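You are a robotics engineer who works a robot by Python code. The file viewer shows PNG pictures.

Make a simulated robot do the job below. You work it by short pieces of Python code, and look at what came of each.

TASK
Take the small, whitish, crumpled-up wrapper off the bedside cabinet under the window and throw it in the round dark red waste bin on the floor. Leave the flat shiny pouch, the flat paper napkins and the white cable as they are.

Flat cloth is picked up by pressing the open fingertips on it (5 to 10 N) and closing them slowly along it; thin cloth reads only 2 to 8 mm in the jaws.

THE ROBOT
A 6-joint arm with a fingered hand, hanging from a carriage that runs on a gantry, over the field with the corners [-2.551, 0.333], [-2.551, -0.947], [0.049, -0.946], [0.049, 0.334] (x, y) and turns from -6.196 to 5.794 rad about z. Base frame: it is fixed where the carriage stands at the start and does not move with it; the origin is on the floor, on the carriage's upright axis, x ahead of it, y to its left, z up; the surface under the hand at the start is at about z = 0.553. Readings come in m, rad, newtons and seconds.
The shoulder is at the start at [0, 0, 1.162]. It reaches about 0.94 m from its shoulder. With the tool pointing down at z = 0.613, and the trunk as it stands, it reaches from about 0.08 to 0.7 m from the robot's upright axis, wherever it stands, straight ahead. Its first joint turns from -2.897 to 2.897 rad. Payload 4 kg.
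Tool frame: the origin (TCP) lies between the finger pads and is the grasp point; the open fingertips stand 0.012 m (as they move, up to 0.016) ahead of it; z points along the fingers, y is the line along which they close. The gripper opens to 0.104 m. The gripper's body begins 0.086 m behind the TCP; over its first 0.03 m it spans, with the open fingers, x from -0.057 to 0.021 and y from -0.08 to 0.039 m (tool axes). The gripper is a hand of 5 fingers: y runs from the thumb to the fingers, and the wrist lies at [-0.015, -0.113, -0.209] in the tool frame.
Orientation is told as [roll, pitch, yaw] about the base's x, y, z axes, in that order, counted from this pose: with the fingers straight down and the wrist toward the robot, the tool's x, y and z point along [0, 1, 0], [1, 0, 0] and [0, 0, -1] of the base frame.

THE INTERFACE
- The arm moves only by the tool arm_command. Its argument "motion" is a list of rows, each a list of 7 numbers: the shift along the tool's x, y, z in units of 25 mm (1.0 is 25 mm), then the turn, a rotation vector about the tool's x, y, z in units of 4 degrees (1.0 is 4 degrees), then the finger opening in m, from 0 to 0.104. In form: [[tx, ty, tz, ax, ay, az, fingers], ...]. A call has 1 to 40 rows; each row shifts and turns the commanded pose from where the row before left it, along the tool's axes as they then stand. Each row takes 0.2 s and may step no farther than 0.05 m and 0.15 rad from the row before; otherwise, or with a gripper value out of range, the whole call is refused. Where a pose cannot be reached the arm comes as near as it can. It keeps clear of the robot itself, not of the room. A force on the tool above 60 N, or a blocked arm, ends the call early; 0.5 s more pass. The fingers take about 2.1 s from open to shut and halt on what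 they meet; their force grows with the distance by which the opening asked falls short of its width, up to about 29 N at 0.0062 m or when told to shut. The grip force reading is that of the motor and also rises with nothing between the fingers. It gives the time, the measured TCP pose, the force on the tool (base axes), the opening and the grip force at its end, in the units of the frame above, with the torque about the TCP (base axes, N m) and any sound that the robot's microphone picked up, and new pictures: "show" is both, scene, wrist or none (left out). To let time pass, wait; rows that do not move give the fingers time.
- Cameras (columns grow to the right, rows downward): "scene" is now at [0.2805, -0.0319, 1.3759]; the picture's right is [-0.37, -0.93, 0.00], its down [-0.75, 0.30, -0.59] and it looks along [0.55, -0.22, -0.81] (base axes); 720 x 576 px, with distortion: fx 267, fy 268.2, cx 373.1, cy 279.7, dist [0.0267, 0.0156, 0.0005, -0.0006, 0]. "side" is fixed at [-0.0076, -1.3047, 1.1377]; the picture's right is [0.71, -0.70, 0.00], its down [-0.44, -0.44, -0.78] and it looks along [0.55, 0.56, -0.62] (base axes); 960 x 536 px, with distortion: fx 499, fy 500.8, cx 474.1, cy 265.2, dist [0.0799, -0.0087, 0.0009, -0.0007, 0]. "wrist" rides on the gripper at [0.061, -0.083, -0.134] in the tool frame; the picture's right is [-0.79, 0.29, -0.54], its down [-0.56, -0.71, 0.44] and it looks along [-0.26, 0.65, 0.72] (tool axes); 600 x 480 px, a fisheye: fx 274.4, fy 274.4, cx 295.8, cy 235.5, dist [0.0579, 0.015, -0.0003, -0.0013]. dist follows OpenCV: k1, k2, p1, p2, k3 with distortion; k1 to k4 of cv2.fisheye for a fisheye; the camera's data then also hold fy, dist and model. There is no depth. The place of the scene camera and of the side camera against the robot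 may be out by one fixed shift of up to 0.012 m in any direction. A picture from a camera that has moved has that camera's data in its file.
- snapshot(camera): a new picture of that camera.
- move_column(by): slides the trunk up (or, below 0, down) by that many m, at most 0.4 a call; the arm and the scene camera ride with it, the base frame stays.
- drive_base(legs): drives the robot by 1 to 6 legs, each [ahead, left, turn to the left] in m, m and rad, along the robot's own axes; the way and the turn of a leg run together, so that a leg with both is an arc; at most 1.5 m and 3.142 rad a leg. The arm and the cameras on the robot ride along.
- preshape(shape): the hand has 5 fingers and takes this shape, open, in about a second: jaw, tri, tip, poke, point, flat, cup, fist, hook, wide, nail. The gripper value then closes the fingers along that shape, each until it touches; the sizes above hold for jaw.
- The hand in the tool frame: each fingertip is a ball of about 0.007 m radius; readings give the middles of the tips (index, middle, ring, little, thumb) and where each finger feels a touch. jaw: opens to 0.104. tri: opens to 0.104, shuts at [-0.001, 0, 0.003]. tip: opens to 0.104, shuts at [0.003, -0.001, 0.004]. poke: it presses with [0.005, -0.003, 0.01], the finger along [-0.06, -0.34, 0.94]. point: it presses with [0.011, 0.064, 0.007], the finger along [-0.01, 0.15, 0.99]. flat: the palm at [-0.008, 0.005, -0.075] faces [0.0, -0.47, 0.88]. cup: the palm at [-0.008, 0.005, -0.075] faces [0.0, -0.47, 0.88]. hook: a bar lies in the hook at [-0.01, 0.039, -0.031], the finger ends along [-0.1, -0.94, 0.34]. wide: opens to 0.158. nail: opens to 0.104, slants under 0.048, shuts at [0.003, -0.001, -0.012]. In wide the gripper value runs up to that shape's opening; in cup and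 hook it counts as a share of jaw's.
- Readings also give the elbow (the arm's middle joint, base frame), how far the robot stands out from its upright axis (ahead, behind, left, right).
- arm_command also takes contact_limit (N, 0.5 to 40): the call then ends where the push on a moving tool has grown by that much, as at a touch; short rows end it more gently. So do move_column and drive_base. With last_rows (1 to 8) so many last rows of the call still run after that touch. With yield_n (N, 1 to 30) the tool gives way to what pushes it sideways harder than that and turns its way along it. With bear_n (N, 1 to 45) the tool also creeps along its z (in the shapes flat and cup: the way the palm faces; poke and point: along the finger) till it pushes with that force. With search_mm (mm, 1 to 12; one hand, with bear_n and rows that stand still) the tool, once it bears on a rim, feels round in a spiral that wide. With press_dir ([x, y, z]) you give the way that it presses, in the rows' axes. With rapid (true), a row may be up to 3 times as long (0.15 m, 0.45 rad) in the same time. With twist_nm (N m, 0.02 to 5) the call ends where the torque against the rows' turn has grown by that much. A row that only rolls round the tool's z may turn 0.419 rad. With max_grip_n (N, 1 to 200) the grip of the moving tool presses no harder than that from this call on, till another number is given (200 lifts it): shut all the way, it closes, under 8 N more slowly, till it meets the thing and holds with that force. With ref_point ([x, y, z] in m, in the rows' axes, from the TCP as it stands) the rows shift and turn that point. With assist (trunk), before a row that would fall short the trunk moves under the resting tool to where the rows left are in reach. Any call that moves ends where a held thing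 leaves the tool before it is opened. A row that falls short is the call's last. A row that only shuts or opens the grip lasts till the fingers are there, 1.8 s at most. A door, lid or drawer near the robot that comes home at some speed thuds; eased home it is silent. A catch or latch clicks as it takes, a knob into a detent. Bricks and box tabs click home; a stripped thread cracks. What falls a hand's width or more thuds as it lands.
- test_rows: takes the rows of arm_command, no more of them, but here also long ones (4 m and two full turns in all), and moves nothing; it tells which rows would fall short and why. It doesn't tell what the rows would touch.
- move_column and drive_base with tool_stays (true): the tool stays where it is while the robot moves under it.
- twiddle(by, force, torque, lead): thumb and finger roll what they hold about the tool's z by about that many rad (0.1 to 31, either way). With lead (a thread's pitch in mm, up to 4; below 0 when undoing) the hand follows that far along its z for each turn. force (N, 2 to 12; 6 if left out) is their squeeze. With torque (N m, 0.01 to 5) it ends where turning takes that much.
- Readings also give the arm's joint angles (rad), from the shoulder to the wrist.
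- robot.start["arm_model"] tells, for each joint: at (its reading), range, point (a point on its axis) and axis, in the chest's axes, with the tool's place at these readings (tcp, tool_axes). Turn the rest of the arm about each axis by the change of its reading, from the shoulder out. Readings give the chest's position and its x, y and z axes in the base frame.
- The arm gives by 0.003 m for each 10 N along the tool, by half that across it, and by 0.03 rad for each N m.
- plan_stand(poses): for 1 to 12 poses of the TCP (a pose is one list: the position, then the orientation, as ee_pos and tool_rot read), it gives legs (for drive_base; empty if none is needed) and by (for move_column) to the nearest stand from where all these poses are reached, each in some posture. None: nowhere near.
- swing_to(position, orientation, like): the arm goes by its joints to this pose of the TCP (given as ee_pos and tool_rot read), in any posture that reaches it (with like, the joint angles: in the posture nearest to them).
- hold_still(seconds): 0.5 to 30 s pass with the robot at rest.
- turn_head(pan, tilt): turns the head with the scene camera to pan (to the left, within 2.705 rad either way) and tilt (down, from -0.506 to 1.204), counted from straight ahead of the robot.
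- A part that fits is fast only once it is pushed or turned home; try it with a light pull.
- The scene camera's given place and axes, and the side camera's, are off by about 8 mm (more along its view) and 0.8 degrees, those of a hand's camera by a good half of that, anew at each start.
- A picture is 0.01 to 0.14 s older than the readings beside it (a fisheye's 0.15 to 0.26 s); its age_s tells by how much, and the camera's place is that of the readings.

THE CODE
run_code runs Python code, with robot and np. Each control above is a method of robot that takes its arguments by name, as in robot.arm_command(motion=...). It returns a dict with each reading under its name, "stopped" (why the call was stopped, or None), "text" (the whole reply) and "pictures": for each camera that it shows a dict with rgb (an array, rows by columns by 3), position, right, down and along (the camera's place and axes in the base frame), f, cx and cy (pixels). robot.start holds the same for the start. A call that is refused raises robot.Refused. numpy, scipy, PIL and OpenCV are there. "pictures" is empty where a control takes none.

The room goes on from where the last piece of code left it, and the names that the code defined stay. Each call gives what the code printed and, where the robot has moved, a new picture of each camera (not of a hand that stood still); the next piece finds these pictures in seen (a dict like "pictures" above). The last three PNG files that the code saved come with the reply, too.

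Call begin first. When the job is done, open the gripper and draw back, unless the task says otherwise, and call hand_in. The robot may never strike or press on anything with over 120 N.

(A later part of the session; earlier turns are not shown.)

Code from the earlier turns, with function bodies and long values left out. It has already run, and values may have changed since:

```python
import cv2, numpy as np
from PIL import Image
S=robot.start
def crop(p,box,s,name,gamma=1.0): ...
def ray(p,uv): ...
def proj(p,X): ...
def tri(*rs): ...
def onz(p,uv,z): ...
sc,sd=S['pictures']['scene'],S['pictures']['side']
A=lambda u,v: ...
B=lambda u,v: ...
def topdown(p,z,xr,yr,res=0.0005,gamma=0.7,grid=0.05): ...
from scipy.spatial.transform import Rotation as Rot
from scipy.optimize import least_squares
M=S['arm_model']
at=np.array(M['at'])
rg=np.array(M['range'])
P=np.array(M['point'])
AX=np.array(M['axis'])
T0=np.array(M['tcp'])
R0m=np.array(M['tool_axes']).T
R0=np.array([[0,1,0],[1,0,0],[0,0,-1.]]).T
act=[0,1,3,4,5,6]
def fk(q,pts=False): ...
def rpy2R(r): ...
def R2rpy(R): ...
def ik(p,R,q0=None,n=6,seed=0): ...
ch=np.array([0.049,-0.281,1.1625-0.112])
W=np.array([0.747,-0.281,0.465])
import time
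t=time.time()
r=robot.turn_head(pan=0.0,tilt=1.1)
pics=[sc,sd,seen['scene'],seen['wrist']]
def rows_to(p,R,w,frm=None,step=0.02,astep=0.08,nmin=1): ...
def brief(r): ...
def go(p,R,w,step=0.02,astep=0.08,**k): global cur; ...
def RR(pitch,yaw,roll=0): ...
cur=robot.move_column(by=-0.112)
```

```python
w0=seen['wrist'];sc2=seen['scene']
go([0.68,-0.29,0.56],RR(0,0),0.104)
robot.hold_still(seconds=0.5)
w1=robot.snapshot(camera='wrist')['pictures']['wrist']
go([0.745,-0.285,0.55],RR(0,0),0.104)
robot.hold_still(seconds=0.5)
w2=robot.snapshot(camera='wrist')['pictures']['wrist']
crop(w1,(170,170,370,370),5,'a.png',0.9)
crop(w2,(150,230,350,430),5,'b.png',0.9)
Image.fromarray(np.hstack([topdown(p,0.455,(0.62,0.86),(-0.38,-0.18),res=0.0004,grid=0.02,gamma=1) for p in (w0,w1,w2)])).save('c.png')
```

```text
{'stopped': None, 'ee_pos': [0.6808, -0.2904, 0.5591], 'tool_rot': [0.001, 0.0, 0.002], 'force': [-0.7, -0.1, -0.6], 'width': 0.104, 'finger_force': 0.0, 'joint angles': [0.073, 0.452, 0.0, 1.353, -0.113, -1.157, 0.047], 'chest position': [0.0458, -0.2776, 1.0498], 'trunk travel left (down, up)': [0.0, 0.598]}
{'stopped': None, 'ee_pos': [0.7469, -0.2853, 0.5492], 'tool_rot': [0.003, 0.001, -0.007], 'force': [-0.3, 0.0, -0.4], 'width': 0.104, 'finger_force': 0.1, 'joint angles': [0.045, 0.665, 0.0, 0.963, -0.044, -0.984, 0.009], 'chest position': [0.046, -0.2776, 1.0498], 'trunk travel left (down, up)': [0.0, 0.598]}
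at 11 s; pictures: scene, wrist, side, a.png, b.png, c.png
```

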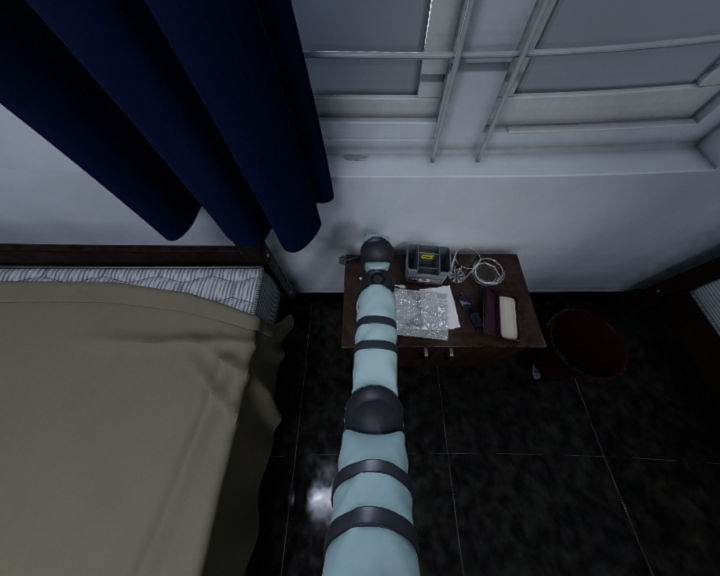

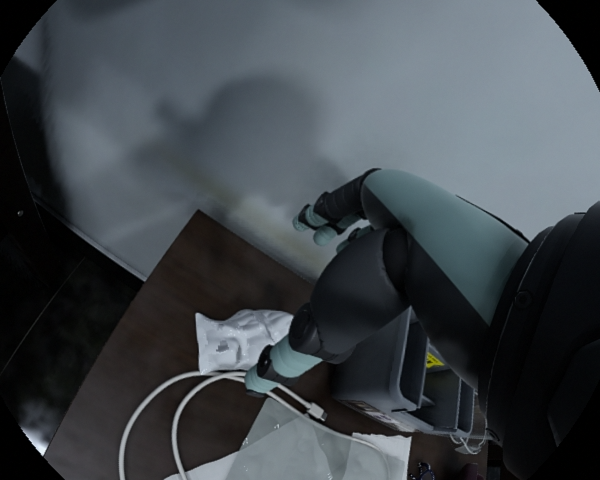

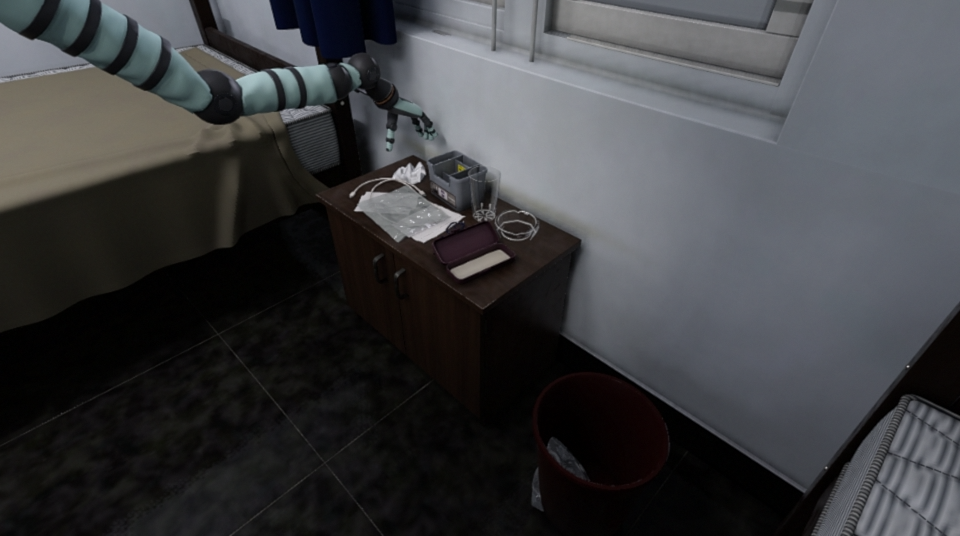

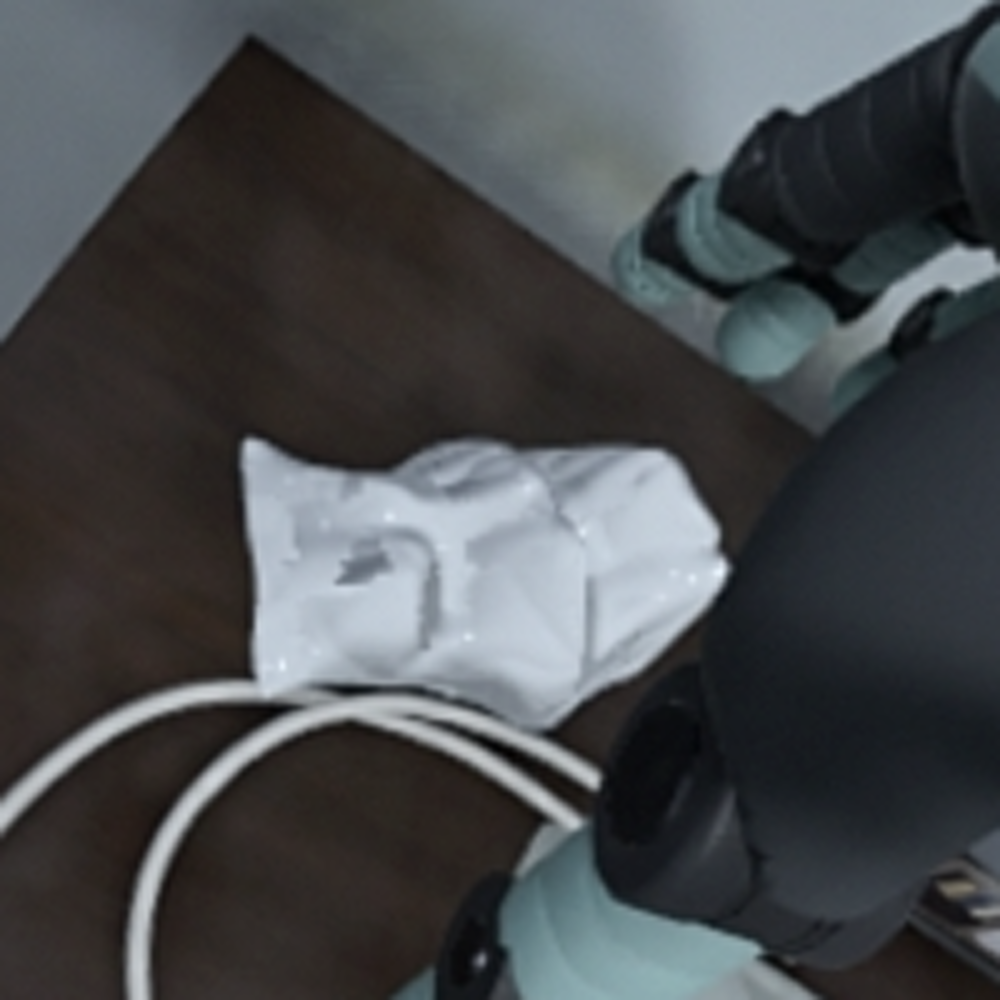

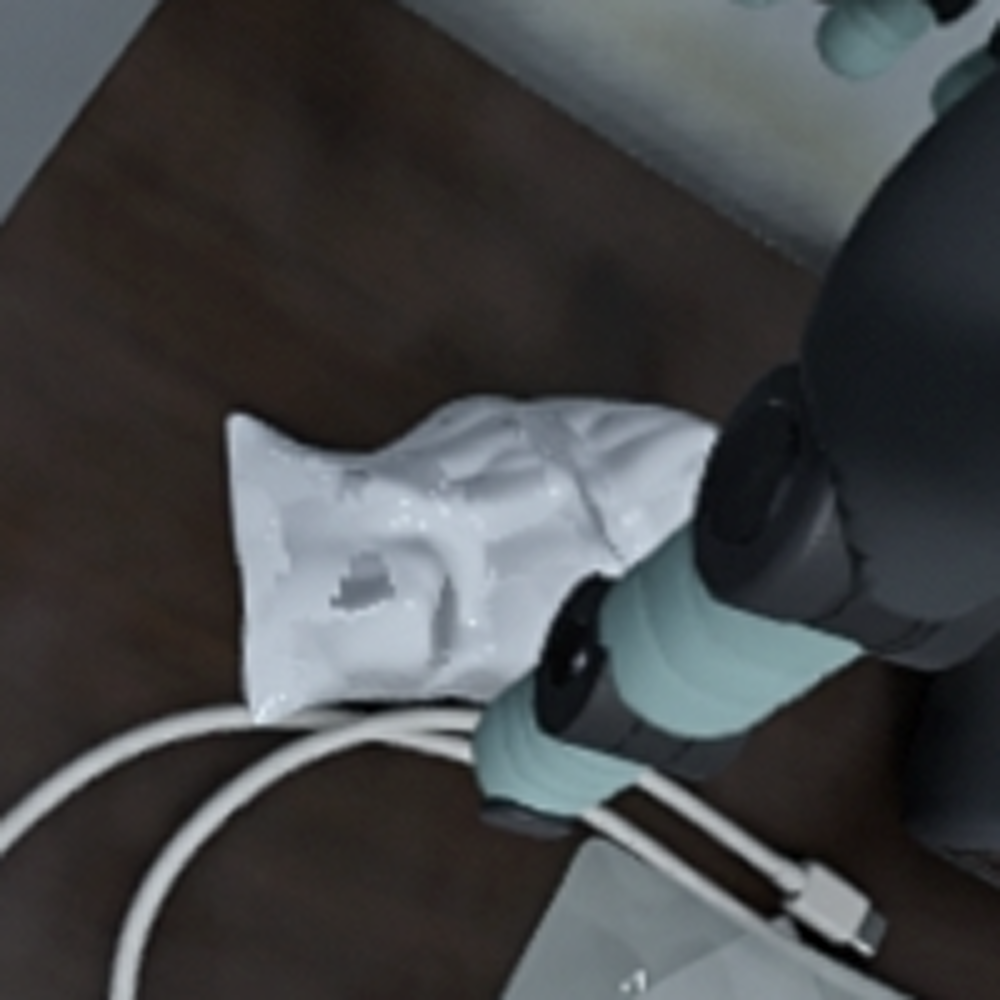

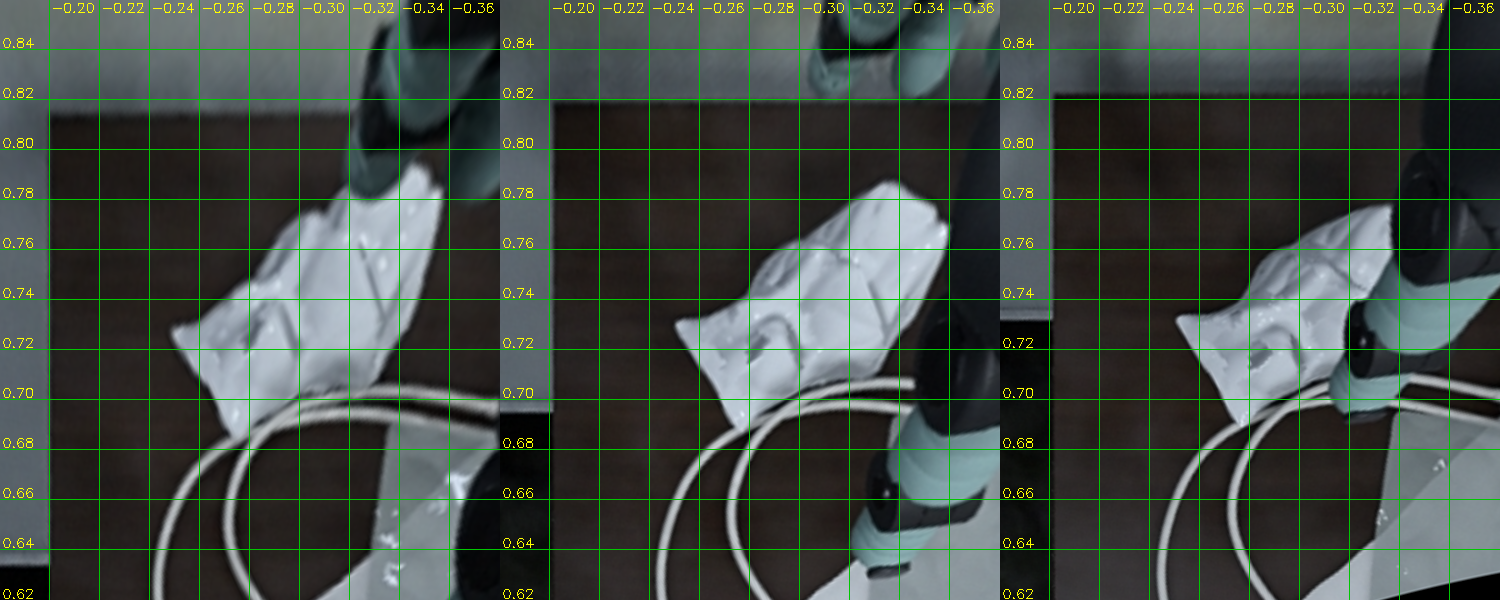

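```python
C1=lambda u,v:(170+u/5-.4,170+v/5-.4)
C2=lambda u,v:(150+u/5-.4,230+v/5-.4)
print('corner',tri(ray(w1,C1(250,35)),ray(w2,(198,209)),ray(w0,(235,166)),ray(pics[3],(276,189))))
for n,a,b in [('A',(247,438),(233,414)),('B',(268,694),(260,720)),('spot',(365,567),(365,588)),('peak',(665,450),(715,428)),('ridge',(436,570),(447,575)),('hump',(470,440),(480,397)),('crease',(578,527),(608,530)),('pouch',(555,822),(592,840))]:
    print(n,tri(ray(w1,C1(*a)),ray(w2,C2(*b))))
Rc=rpy2R(cur['tool_rot']);tips=np.array(cur['fingertips'])@Rc.T+cur['ee_pos']
print(tips,proj(w2,tips),proj(seen['side'],tips))
im=cv2.resize(w2['rgb'][180:420,220:400],None,fx=4,fy=4,interpolation=cv2.INTER_CUBIC)
for u,v in proj(w2,tips): cv2.circle(im,(int((u-220+.5)*4),int((v-180+.5)*4)),4,(255,0,0),-1)
Image.fromarray(im).save('a.png')
s=seen['side'];im=cv2.resize(s['rgb'][90:210,350:490],None,fx=8,fy=8,interpolation=cv2.INTER_CUBIC)
for u,v in proj(s,tips): cv2.circle(im,(int((u-350+.5)*8),int((v-90+.5)*8)),4,(255,0,0),-1)
Image.fromarray(im).save('b.png')
crop(w0,(200,190,340,330),7,'c.png')
```

```text
corner (array([ 0.8327, -0.2   ,  0.4399]), [0.0003095997941206156, 0.0003275034544610892, 0.0009228926820571384, 0.0011995034909470406])
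A (array([ 0.7353, -0.2512,  0.4475]), [0.0003667777051583029, 0.0003667777051583681])
B (array([ 0.691 , -0.2785,  0.4476]), [0.00014061642038548365, 0.00014061642038560844])
spot (array([ 0.7147, -0.2803,  0.4675]), [0.00028865063270279266, 0.00028865063270293334])
peak (array([ 0.7612, -0.3196,  0.488 ]), [9.118168951688424e-05, 9.118168951700242e-05])
ridge (array([ 0.7241, -0.2935,  0.4638]), [0.00010849182200187611, 0.00010849182200188572])
hump (array([ 0.7584, -0.2893,  0.4568]), [0.00109175771298484, 0.001091757712984901])
crease (array([ 0.7381, -0.3103,  0.4822]), [0.0003252671931680289, 0.0003252671931679724])
pouch (array([ 0.695 , -0.3399,  0.4533]), [0.00012219409978974998, 0.00012219409978971325])
[[ 0.8054 -0.2755  0.5462]
 [ 0.8057 -0.2955  0.5445]
 [ 0.8054 -0.3165  0.5492]
 [ 0.8022 -0.3406  0.5673]
 [ 0.6876 -0.2851  0.5469]] [[304.496  217.5433]
 [323.8115 233.1636]
 [347.8667 245.7552]
 [385.6058 256.0429]
 [258.9013 381.9597]] [[421.6459 139.8812]
 [426.4938 142.6649]
 [431.3254 143.4644]
 [435.9951 140.2619]
 [389.4807 154.1566]]
at 11 s; pictures: a.png, b.png, c.png
```

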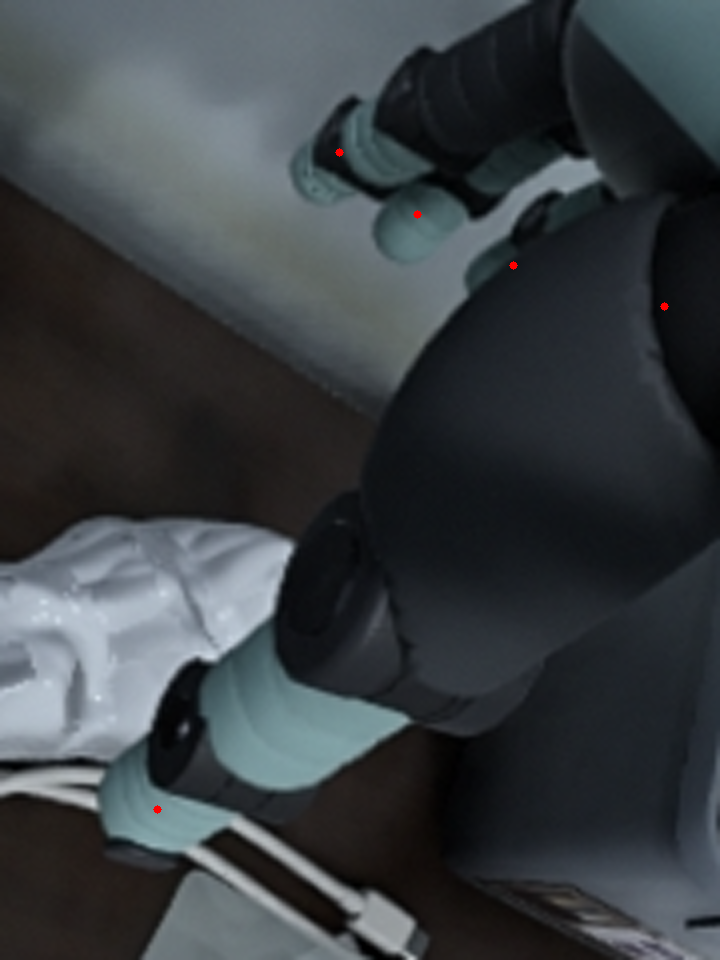

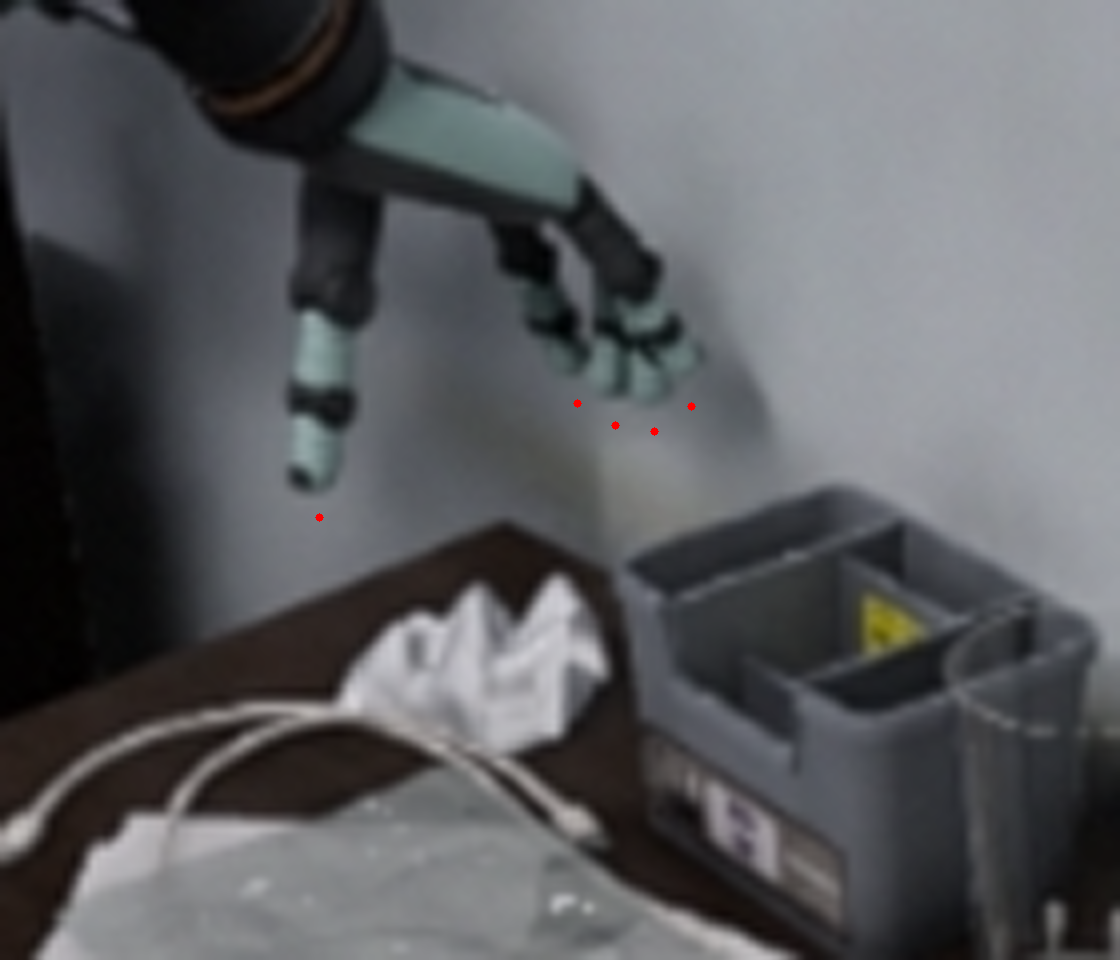

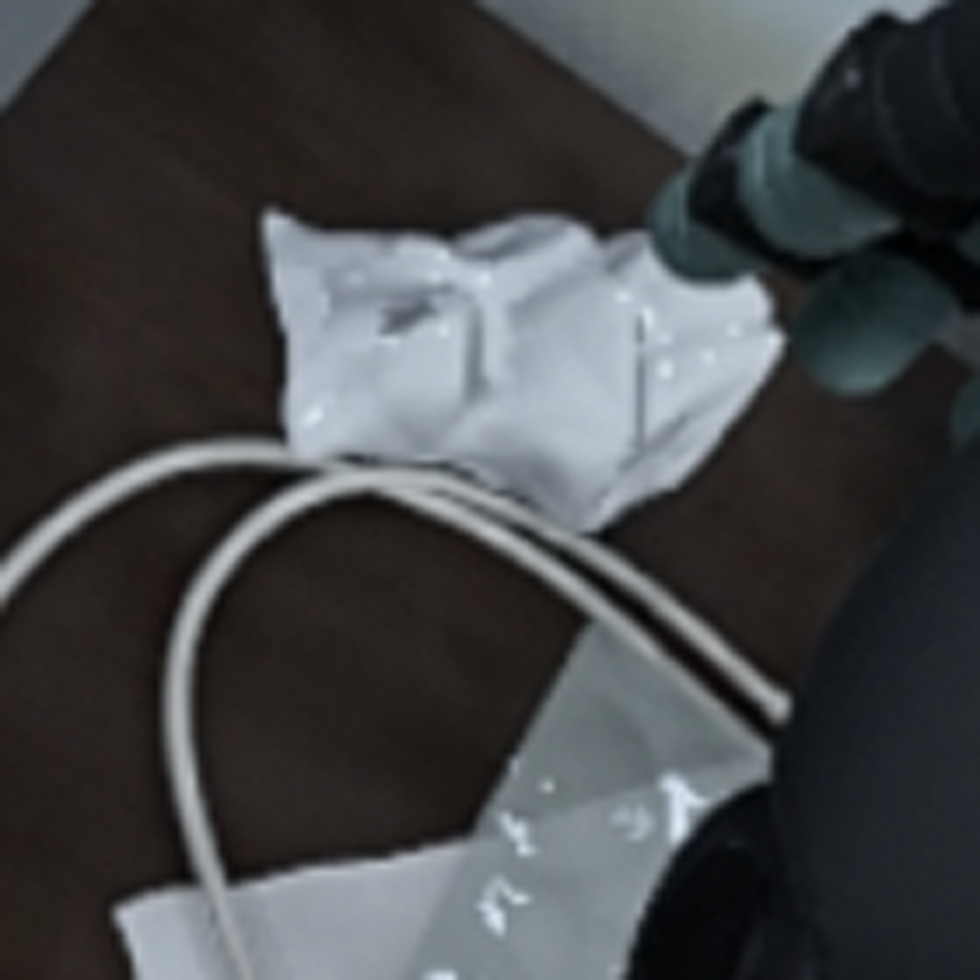

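```python
views=[w0,w1,w2]
for p,pitch,yaw in [([0.69,-0.305,0.58],0,0.45),([0.72,-0.30,0.545],0,0.45),([0.64,-0.27,0.535],0,0.3),([0.70,-0.27,0.56],0,-0.45)]:
    go(p,RR(pitch,yaw),0.104)
    robot.hold_still(seconds=0.5)
    views.append(robot.snapshot(camera='wrist')['pictures']['wrist'])
def around(p,X,h=70,s=4):
    u,v=proj(p,X)[0].astype(int)
    im=cv2.getRectSubPix(p['rgb'],(2*h+1,2*h+1),(float(u),float(v)))
    return cv2.resize(im,None,fx=s,fy=s,interpolation=cv2.INTER_CUBIC)
Wc=np.array([0.733,-0.298,0.46])
ims=[around(v,Wc) for v in views[3:]]
Image.fromarray(np.vstack([np.hstack(ims[:2]),np.hstack(ims[2:])])).save('a.png')
```

```text
{'stopped': None, 'ee_pos': [0.6894, -0.3037, 0.5792], 'tool_rot': [0.001, 0.001, 0.449], 'force': [0.4, 0.4, 0.1], 'width': 0.104, 'finger_force': 0.0, 'joint angles': [0.278, 0.644, 0.0, 1.11, -0.932, -1.051, 0.246], 'chest position': [0.0459, -0.2773, 1.0498], 'trunk travel left (down, up)': [0.0, 0.598]}
{'stopped': None, 'ee_pos': [0.7196, -0.3009, 0.5459], 'tool_rot': [0.003, -0.002, 0.456], 'force': [0.3, 0.3, 0.8], 'width': 0.104, 'finger_force': 0.0, 'joint angles': [0.237, 0.721, 0.0, 0.85, -0.696, -0.923, 0.003], 'chest position': [0.0464, -0.2776, 1.0498], 'trunk travel left (down, up)': [0.0, 0.598]}
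{'stopped': None, 'ee_pos': [0.6397, -0.2691, 0.5342], 'tool_rot': [-0.006, -0.001, 0.296], 'force': [-0.3, -0.4, -0.3], 'width': 0.104, 'finger_force': 0.0, 'joint angles': [0.175, 0.387, 0.0, 1.391, -0.634, -1.103, 0.192], 'chest position': [0.046, -0.2777, 1.0498], 'trunk travel left (down, up)': [0.0, 0.598]}
{'stopped': None, 'ee_pos': [0.7002, -0.2711, 0.5595], 'tool_rot': [-0.001, 0.002, -0.451], 'force': [0.2, -0.2, 0.3], 'width': 0.104, 'finger_force': 0.2, 'joint angles': [-0.178, 0.592, 0.0, 1.138, 0.787, -1.047, -0.188], 'chest position': [0.0459, -0.2778, 1.0498], 'trunk travel left (down, up)': [0.0, 0.598]}
at 20 s; pictures: scene, wrist, side, a.png
```

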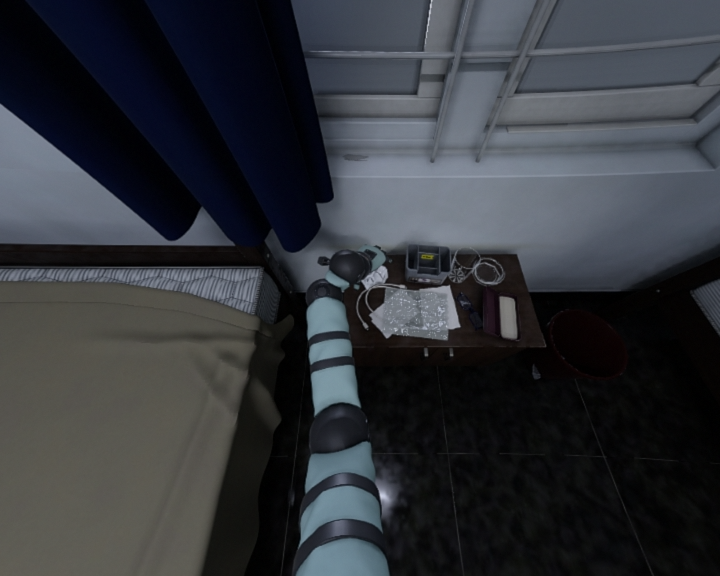

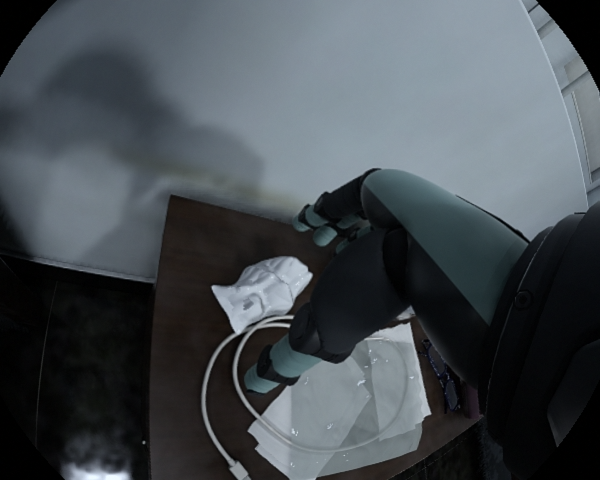

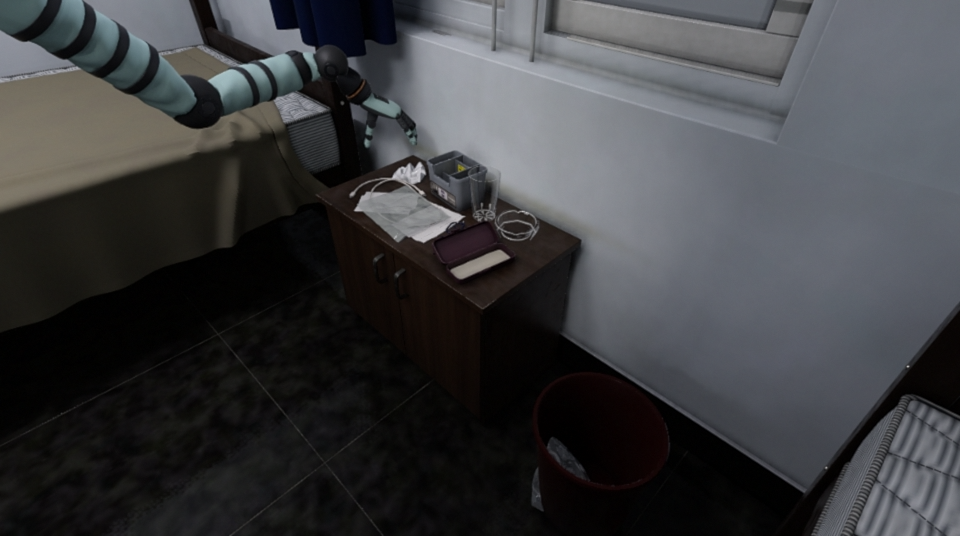

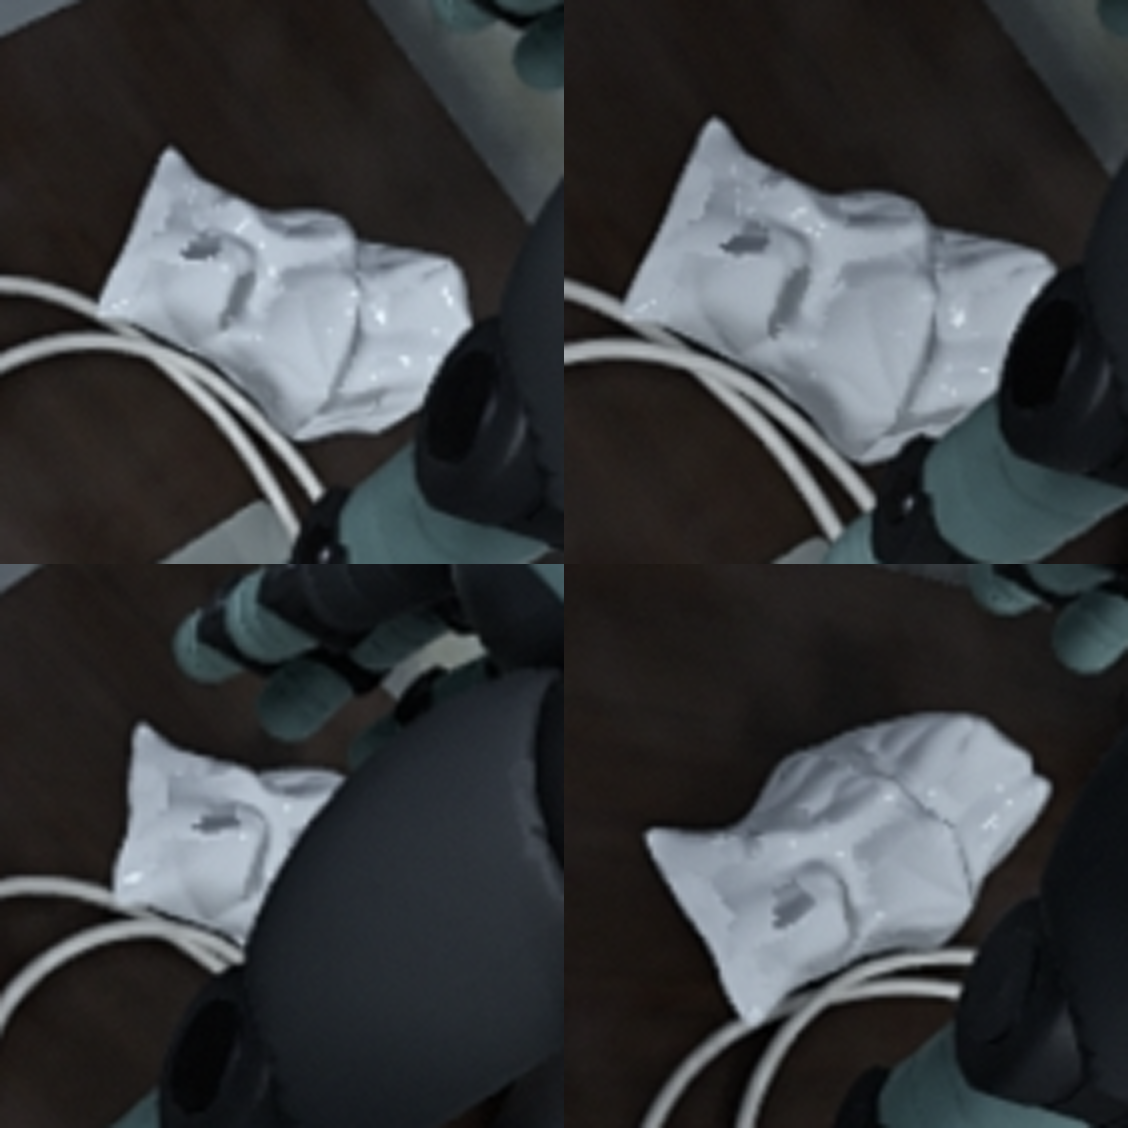

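```python
poly=np.array([(290,222),(300,201),(320,190),(375,165),(470,198),(530,238),(600,200),(600,480),(493,480),(478,400),(410,314),(347,365),(322,367),(292,387),(250,400),(241,375),(260,343),(286,330),(293,308),(308,298),(314,276),(333,254),(313,248),(298,234)],np.int32)
hm=np.zeros((480,600),np.uint8);cv2.fillPoly(hm,[poly],1);hm=cv2.dilate(hm,np.ones((3,3)))
xs=np.arange(0.80,0.67,-0.001);ys=np.arange(-0.23,-0.37,-0.001);zs=np.arange(0.441,0.50,0.001)
G=np.stack(np.meshgrid(xs,ys,zs,indexing='ij'),-1).reshape(-1,3)
ok=np.ones(len(G),bool)
def carve(p,mask,off=np.zeros(3)):
    uv=np.round(proj(p,G+off)).astype(int)
    uv[:,0]=uv[:,0].clip(0,mask.shape[1]-1);uv[:,1]=uv[:,1].clip(0,mask.shape[0]-1)
    return mask[uv[:,1],uv[:,0]]>0
for v in views:
    g=v['rgb'].mean(2);m=((g>85)|(hm>0)).astype(np.uint8)
    m=cv2.morphologyEx(m,cv2.MORPH_CLOSE,np.ones((3,3)))
    ok&=carve(v,m)
# side and scene cameras, shifted so that the cabinet corner agrees with the wrist camera
cor=np.array([0.8327,-0.2,0.4399])
for p,uv in [(seen['side'],(413,155))]:
    o,d=ray(p,uv);off=o+d*((cor-o)@d)-cor;print(off)
    m=(p['rgb'].mean(2)>85).astype(np.uint8);m=cv2.morphologyEx(m,cv2.MORPH_CLOSE,np.ones((3,3)))
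    ok&=carve(p,m,off)
V=ok.reshape(len(xs),len(ys),len(zs))
H=np.where(V.any(2),zs[len(zs)-1-np.argmax(V[:,:,::-1],2)],0.44)
im=cv2.applyColorMap(((H-0.44)/0.055*255).clip(0,255).astype(np.uint8),cv2.COLORMAP_TURBO)[:,:,::-1]
im=cv2.resize(im,None,fx=7,fy=7,interpolation=cv2.INTER_NEAREST).copy()
for x in np.arange(0.68,0.80,0.01):
    r_=int((0.80-x)*7000);cv2.line(im,(0,r_),(1000,r_),(90,90,90),1);cv2.putText(im,'%.2f'%x,(2,r_-2),0,0.45,(255,255,255),1)
for y in np.arange(-0.36,-0.23,0.01):
    c=int((-0.23-y)*7000);cv2.line(im,(c,0),(c,1000),(90,90,90),1);cv2.putText(im,'%.2f'%y,(c+2,12),0,0.45,(255,255,255),1)
Image.fromarray(im).save('a.png')
print('    ',(ys[10:115:5]*1000).round().astype(int))
for i in range(20,115,4): print('%.3f'%xs[i],' '.join('%3d'%round((h-0.44)*1000) for h in H[i,10:115:5]))
```

```text
[0.0033 0.0102 0.0209]
     [-240 -245 -250 -255 -260 -265 -270 -275 -280 -285 -290 -295 -300 -305
 -310 -315 -320 -325 -330 -335 -340]
0.780   0   0   0   0   0   0   0   0   0   0   0   0   0   0   0   0   0  59  59  59  59
0.776   0   0   0   0   0   0   0   0   0   0   0   0   0   0   0   0   5  59  59  59  19
0.772   0   0   0   0   0   0   0   0   0   0   0   0   0   0   7  13  21  23  19   0   0
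0.768   0   0   0   0   0   0   0   0   0   0   0   0   0  12  20  25  30  32  27  23  59
0.764   0   0   0   0   0   0   0   0   0   0   0   4  13  21  28  37  40  41  37  30  26
0.760   0   0   0   0   0   0   0   0   0   0  11  18  20  28  37  44  47  46  43  39  33
0.756   0   0   0   0   0   0   0   0   0   0  21  24  25  28  36  41  48  50  47  44  42
0.752   0   0   0   0   0   0   0   0   0  17  27  31  31  29  31  39  44  52  51  48  43
0.748   0   0   0   0   0   0   0   0   0  23  33  38  35  34  33  34  42  47  55  49  47
0.744   0   0   0   0   0   0   0   0  16  29  36  41  42  38  37  36  38  46  50  54  59
0.740   0   0   0   0   0   0   0  10  22  29  34  39  44  46  41  40  39  41  49  54  59
0.736   0   0   0   8   7   6  15  22  26  28  33  37  42  47  49  45  44  42  44  51  57
0.732   0   0   0  12  15  19  23  25  30  29  31  34  39  44  49  52  48  47  46  40  52
0.728   0   0   0   7  15  20  22  27  29  34  32  34  36  41  46  51  55  51  45  49  51
0.724   0   0   0   0  10  18  23  25  30  56  59  36  38  39  44  49  54  46  53  53   0
0.720   0   0   0   0   9  14  22  27  52  59  59  59  39  41  43  47  48  37  59  58  57
0.716   0   0   0   0   0  12  17  48  57  59  59  39  43  42  44  46  42  55  59  45  59
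0.712   0   0   0   0   0  42  47  52  59  59  59  59  42  47  46  47  49  54  59   8   7
0.708   0   0   0   0  43  46  52  59  59  59  59  38  40  45  48  49  51  53  57  13  13
0.704   0   0   0   0   0  51  56  59  59  59  59  59  42  44  44  50  55  54  56   5  17
0.700   0   0   0   0   0  58  59  59  59  59  59  32  40  45  47  52  45  58  48  14  21
0.696   0   0   0   0   0  59  59  59  59  59  59  59  36  42  48  50  43  57  24  21  27
0.692   0   0   0   0   0   0  59  59  53  59  59   0   0   0  47  52  52  58  30  31  31
0.688   0   0   0   0   0   0  59  59  58  12   0   0   0   0  42  44   0   0   0  35  35
at 20 s; pictures: a.png
```

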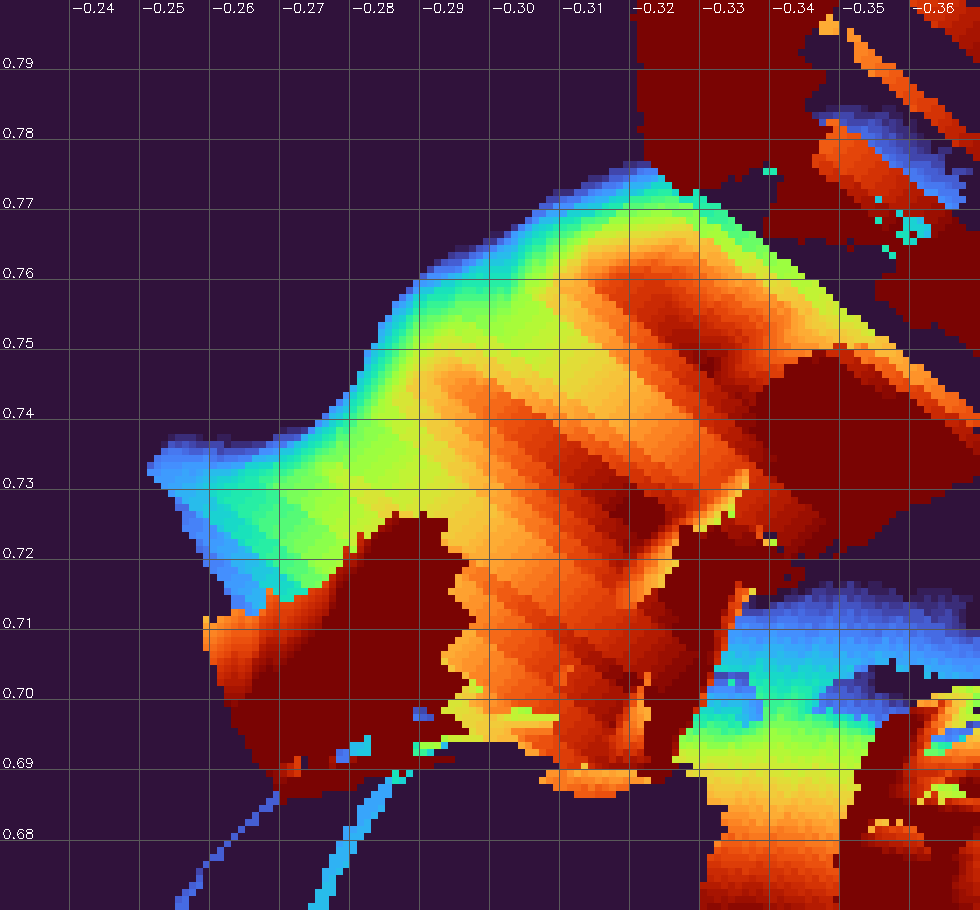

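```python
Gp=np.array([0.736,-0.303,0.464]);Rg=RR(0,0.42)
for cy in (-0.278,-0.33,-0.37):
    for z in (0.464,0.455):
        print(cy,z,ik(np.array([Gp[0],Gp[1],z])-np.array([0.046,cy,1.0498]),Rg,q0=[0.2,0.7,0,0.6,-0.6,-0.8,0],n=2))
go([0.69,-0.28,0.57],RR(0,0.2),0.104)
go([Gp[0],Gp[1],0.525],Rg,0.085)
print(robot.test_rows(motion=rows_to([Gp[0],Gp[1],0.455],Rg,0.085,step=0.005))['text'])
print(cur['fingertips'])
```

```text
-0.278 0.464 (np.float64(0.006809399514857186), array([ 0.1875,  0.9134,  0.    ,  0.1981, -0.3886, -0.5046, -0.3067]))
-0.278 0.455 (np.float64(0.01050406842724276), array([ 0.1835,  0.8995,  0.    ,  0.2   , -0.3742, -0.485 , -0.3151]))
-0.33 0.464 (np.float64(0.0023463463265808756), array([ 0.0983,  0.9106,  0.    ,  0.2018, -0.342 , -0.5007, -0.2567]))
-0.33 0.455 (np.float64(0.0061337193998611435), array([ 0.0943,  0.8966,  0.    ,  0.2035, -0.3283, -0.48  , -0.2644]))
-0.37 0.464 (np.float64(0.0009482601325008395), array([ 0.0263,  0.9093,  0.    ,  0.205 , -0.2979, -0.4955, -0.2195]))
-0.37 0.455 (np.float64(0.004816786648983433), array([ 0.0225,  0.8953,  0.    ,  0.2063, -0.2852, -0.4741, -0.2263]))
{'stopped': None, 'ee_pos': [0.6898, -0.2797, 0.5705], 'tool_rot': [0.001, -0.003, 0.205], 'force': [-0.1, 0.0, 0.2], 'width': 0.104, 'finger_force': 0.0, 'joint angles': [0.148, 0.52, 0.0, 1.286, -0.515, -1.138, 0.19], 'chest position': [0.0463, -0.2777, 1.0498], 'trunk travel left (down, up)': [0.0, 0.598]}
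{'stopped': None, 'ee_pos': [0.7369, -0.3032, 0.5263], 'tool_rot': [0.001, 0.0, 0.419], 'force': [0.2, 0.4, 0.4], 'width': 0.0873, 'finger_force': 0.1, 'joint angles': [0.213, 0.78, 0.0, 0.675, -0.552, -0.829, -0.101], 'chest position': [0.0459, -0.2776, 1.0498], 'trunk travel left (down, up)': [0.0, 0.598]}
would fall short: row 11, 13, 15 (row 11: the arm is stretched; short by 0.006 m and 0.0 rad; no clear posture reaches the last pose from here; with assist the robot looks for a place from which the rows are in reach)
fingertips at the last pose, as now bent (base frame): [[0.776, -0.274, 0.447], [0.784, -0.292, 0.449], [0.793, -0.31, 0.453], [0.801, -0.332, 0.468], [0.691, -0.323, 0.45]]
[[0.0105, 0.0495, 0.0057], [-0.0102, 0.0494, 0.0044], [-0.0301, 0.0502, 0.0002], [-0.0528, 0.0479, -0.0149], [0.0, -0.0495, 0.0039]]
at 23 s; pictures: scene, wrist, side
```

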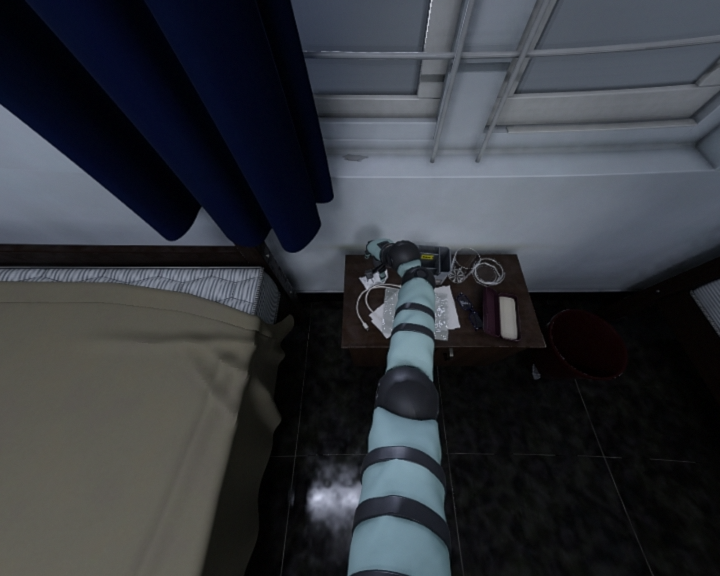

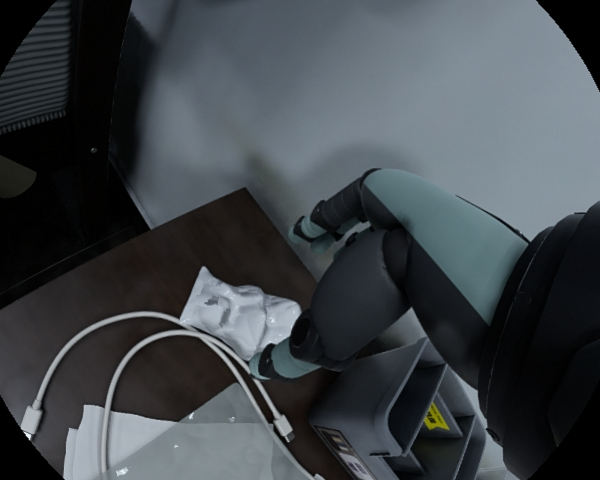

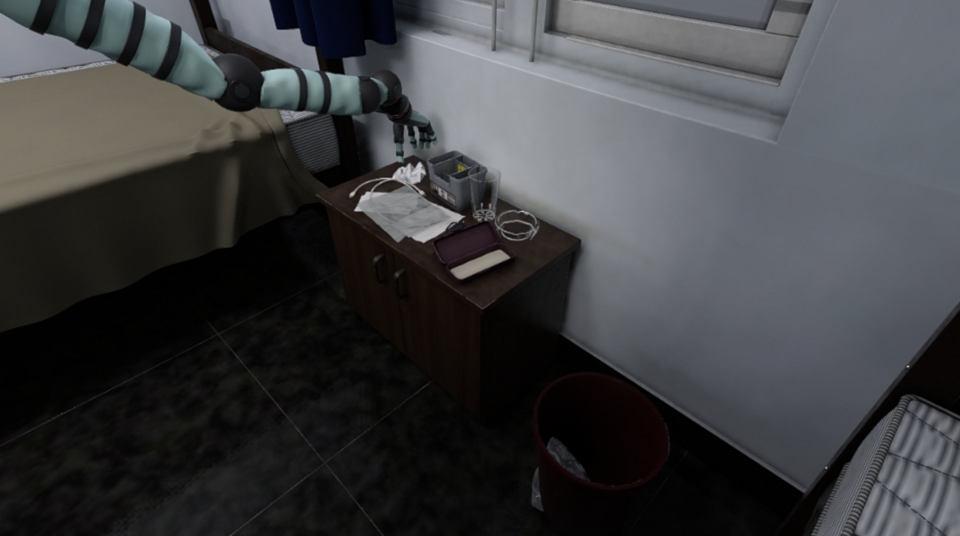

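```python
go([0.725,-0.303,0.545],RR(-0.06,0.38),0.085)
cur=robot.drive_base(legs=[[0.003,-0.10,0]],tool_stays=True);brief(cur)
chp=np.array(cur['chest position'])
for pitch,yaw in [(0,0.38),(-0.05,0.38),(-0.08,0.38),(-0.05,0.3)]:
    print(pitch,yaw,ik(np.array([Gp[0],Gp[1],0.46])-chp,RR(pitch,yaw),q0=[0.,0.7,0,0.6,-0.6,-0.8,0],n=2))
    print(robot.test_rows(motion=rows_to([Gp[0],Gp[1],0.46],RR(pitch,yaw),0.085,step=0.005))['text'])
```

```text
{'stopped': None, 'ee_pos': [0.7245, -0.3037, 0.5447], 'tool_rot': [-0.025, -0.055, 0.385], 'force': [0.9, -0.5, 0.3], 'width': 0.0856, 'finger_force': 0.0, 'joint angles': [0.222, 0.653, 0.0, 0.951, -0.597, -0.899, -0.007], 'chest position': [0.0463, -0.2776, 1.0498], 'trunk travel left (down, up)': [0.0, 0.598]}
{'stopped': None, 'ee_pos': [0.7243, -0.3027, 0.5444], 'tool_rot': [-0.023, -0.055, 0.385], 'force': [-0.3, 1.0, 0.6], 'width': 0.0855, 'finger_force': 0.0, 'joint angles': [0.024, 0.599, 0.0, 1.047, -0.415, -0.941, 0.01], 'chest position': [0.0494, -0.3781, 1.0503], 'trunk travel left (down, up)': [0.0, 0.598]}
0 0.38 (np.float64(4.4654913915282806e-08), array([ 0.0027,  0.8328,  0.    ,  0.3514, -0.2679, -0.5575, -0.1668]))
every row is in reach
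fingertips at the last pose, as now bent (base frame): [[0.778, -0.275, 0.456], [0.786, -0.293, 0.456], [0.793, -0.312, 0.46], [0.8, -0.334, 0.475], [0.688, -0.322, 0.457]]
-0.05 0.38 (np.float64(5.688280303387833e-09), array([ 0.0032,  0.7476,  0.    ,  0.5048, -0.2716, -0.5751, -0.1611]))
every row is in reach
fingertips at the last pose, as now bent (base frame): [[0.778, -0.276, 0.458], [0.786, -0.294, 0.458], [0.794, -0.312, 0.463], [0.8, -0.334, 0.478], [0.689, -0.322, 0.455]]
-0.08 0.38 (np.float64(2.365777209453481e-10), array([ 0.0031,  0.7124,  0.    ,  0.5619, -0.2701, -0.5672, -0.1636]))
every row is in reach
fingertips at the last pose, as now bent (base frame): [[0.777, -0.274, 0.459], [0.786, -0.293, 0.46], [0.793, -0.311, 0.465], [0.798, -0.333, 0.48], [0.689, -0.321, 0.453]]
-0.05 0.3 (np.float64(1.021057094033939e-09), array([-0.0202,  0.7102,  0.    ,  0.578 , -0.2019, -0.6017, -0.1109]))
every row is in reach
fingertips at the last pose, as now bent (base frame): [[0.78, -0.278, 0.458], [0.786, -0.297, 0.458], [0.792, -0.316, 0.463], [0.796, -0.338, 0.478], [0.687, -0.317, 0.455]]
at 27 s; pictures: scene, wrist, side
```

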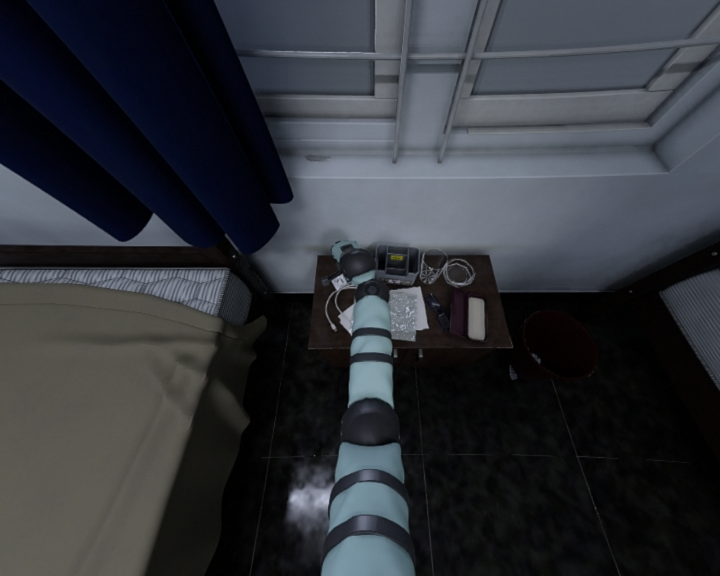

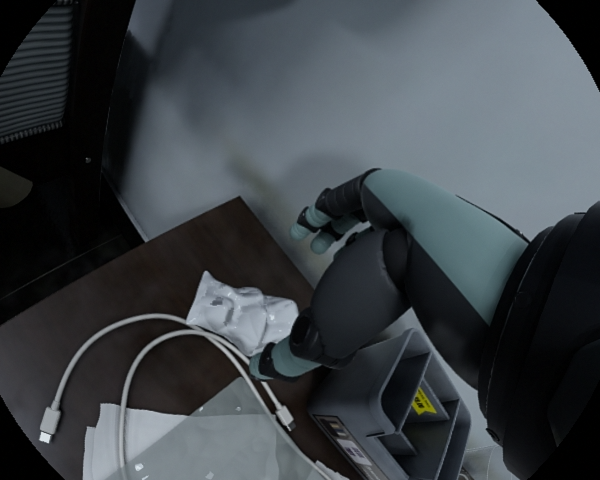

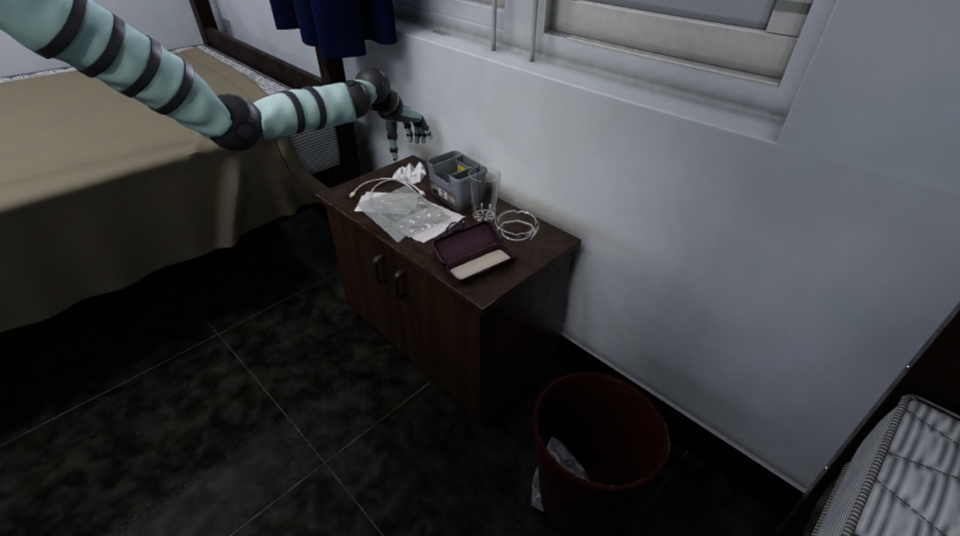

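```python
Rg=RR(-0.02,0.38)
go([Gp[0],Gp[1],0.51],Rg,0.078,step=0.01)
go([Gp[0],Gp[1],0.470],Rg,0.078,step=0.005,contact_limit=3)
print(cur['text'])
def tipsw(r=None):
    r=r or cur
    return np.array(r['fingertips'])@rpy2R(r['tool_rot']).T+r['ee_pos']
print(tipsw())
robot.hold_still(seconds=0.5)
w=robot.snapshot(camera='wrist')['pictures']['wrist'];s=robot.snapshot(camera='side')['pictures']['side']
crop(w,(170,190,390,410),4.5,'a.png');crop(s,(350,110,490,220),8,'b.png',0.8)
```

```text
{'stopped': None, 'ee_pos': [0.7357, -0.3034, 0.5095], 'tool_rot': [-0.009, -0.023, 0.378], 'force': [0.7, 0.9, -0.1], 'width': 0.0775, 'finger_force': 0.1, 'joint angles': [0.016, 0.679, 0.0, 0.808, -0.344, -0.826, -0.059], 'chest position': [0.0493, -0.3781, 1.0503], 'trunk travel left (down, up)': [0.0, 0.598]}
{'stopped': None, 'ee_pos': [0.736, -0.302, 0.4698], 'tool_rot': [-0.003, -0.013, 0.386], 'force': [0.0, -0.5, -0.2], 'width': 0.0775, 'finger_force': 0.1, 'joint angles': [0.009, 0.754, 0.0, 0.543, -0.293, -0.651, -0.136], 'chest position': [0.0493, -0.378, 1.0503], 'trunk travel left (down, up)': [0.0, 0.598]}
time_s: 30.3
ee_pos: [0.736, -0.302, 0.4698]
tool_rot: [-0.003, -0.013, 0.386]
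force: [0.0, -0.5, -0.2]
torque: [0.02, 0.01, -0.02]
width: 0.0775
finger_force: 0.1
shape: jaw
fingertips: [[0.0098, 0.0456, 0.004], [-0.0104, 0.046, 0.0031], [-0.0303, 0.0463, -0.0005], [-0.0534, 0.0457, -0.0138], [0.0001, -0.0473, 0.0026]]
joint angles: [0.009, 0.754, 0.0, 0.543, -0.293, -0.651, -0.136]
elbow: [0.3334, -0.3791, 0.8045]
joints allow a turn about the tool's z of: [0.873, 0.0]
trunk travel left (down, up): [0.0, 0.598]
robot x, y, heading: [0.0482, -0.3839, 0.002]
stands out: [0.76, 0.094, 0.115, 0.094]
chest position: [0.0493, -0.378, 1.0503]
chest axes: [[1.0, 0.0025, 0.0], [-0.0025, 1.0, 0.0], [0.0, 0.0, 1.0]]
head pan, tilt: [-0.002, 1.1]
[[ 0.7746 -0.2757  0.4664]
 [ 0.7826 -0.2943  0.4673]
 [ 0.7903 -0.3126  0.471 ]
 [ 0.7983 -0.3343  0.4844]
 [ 0.6922 -0.3197  0.4666]]
at 31 s; pictures: scene, wrist, side, a.png, b.png
```

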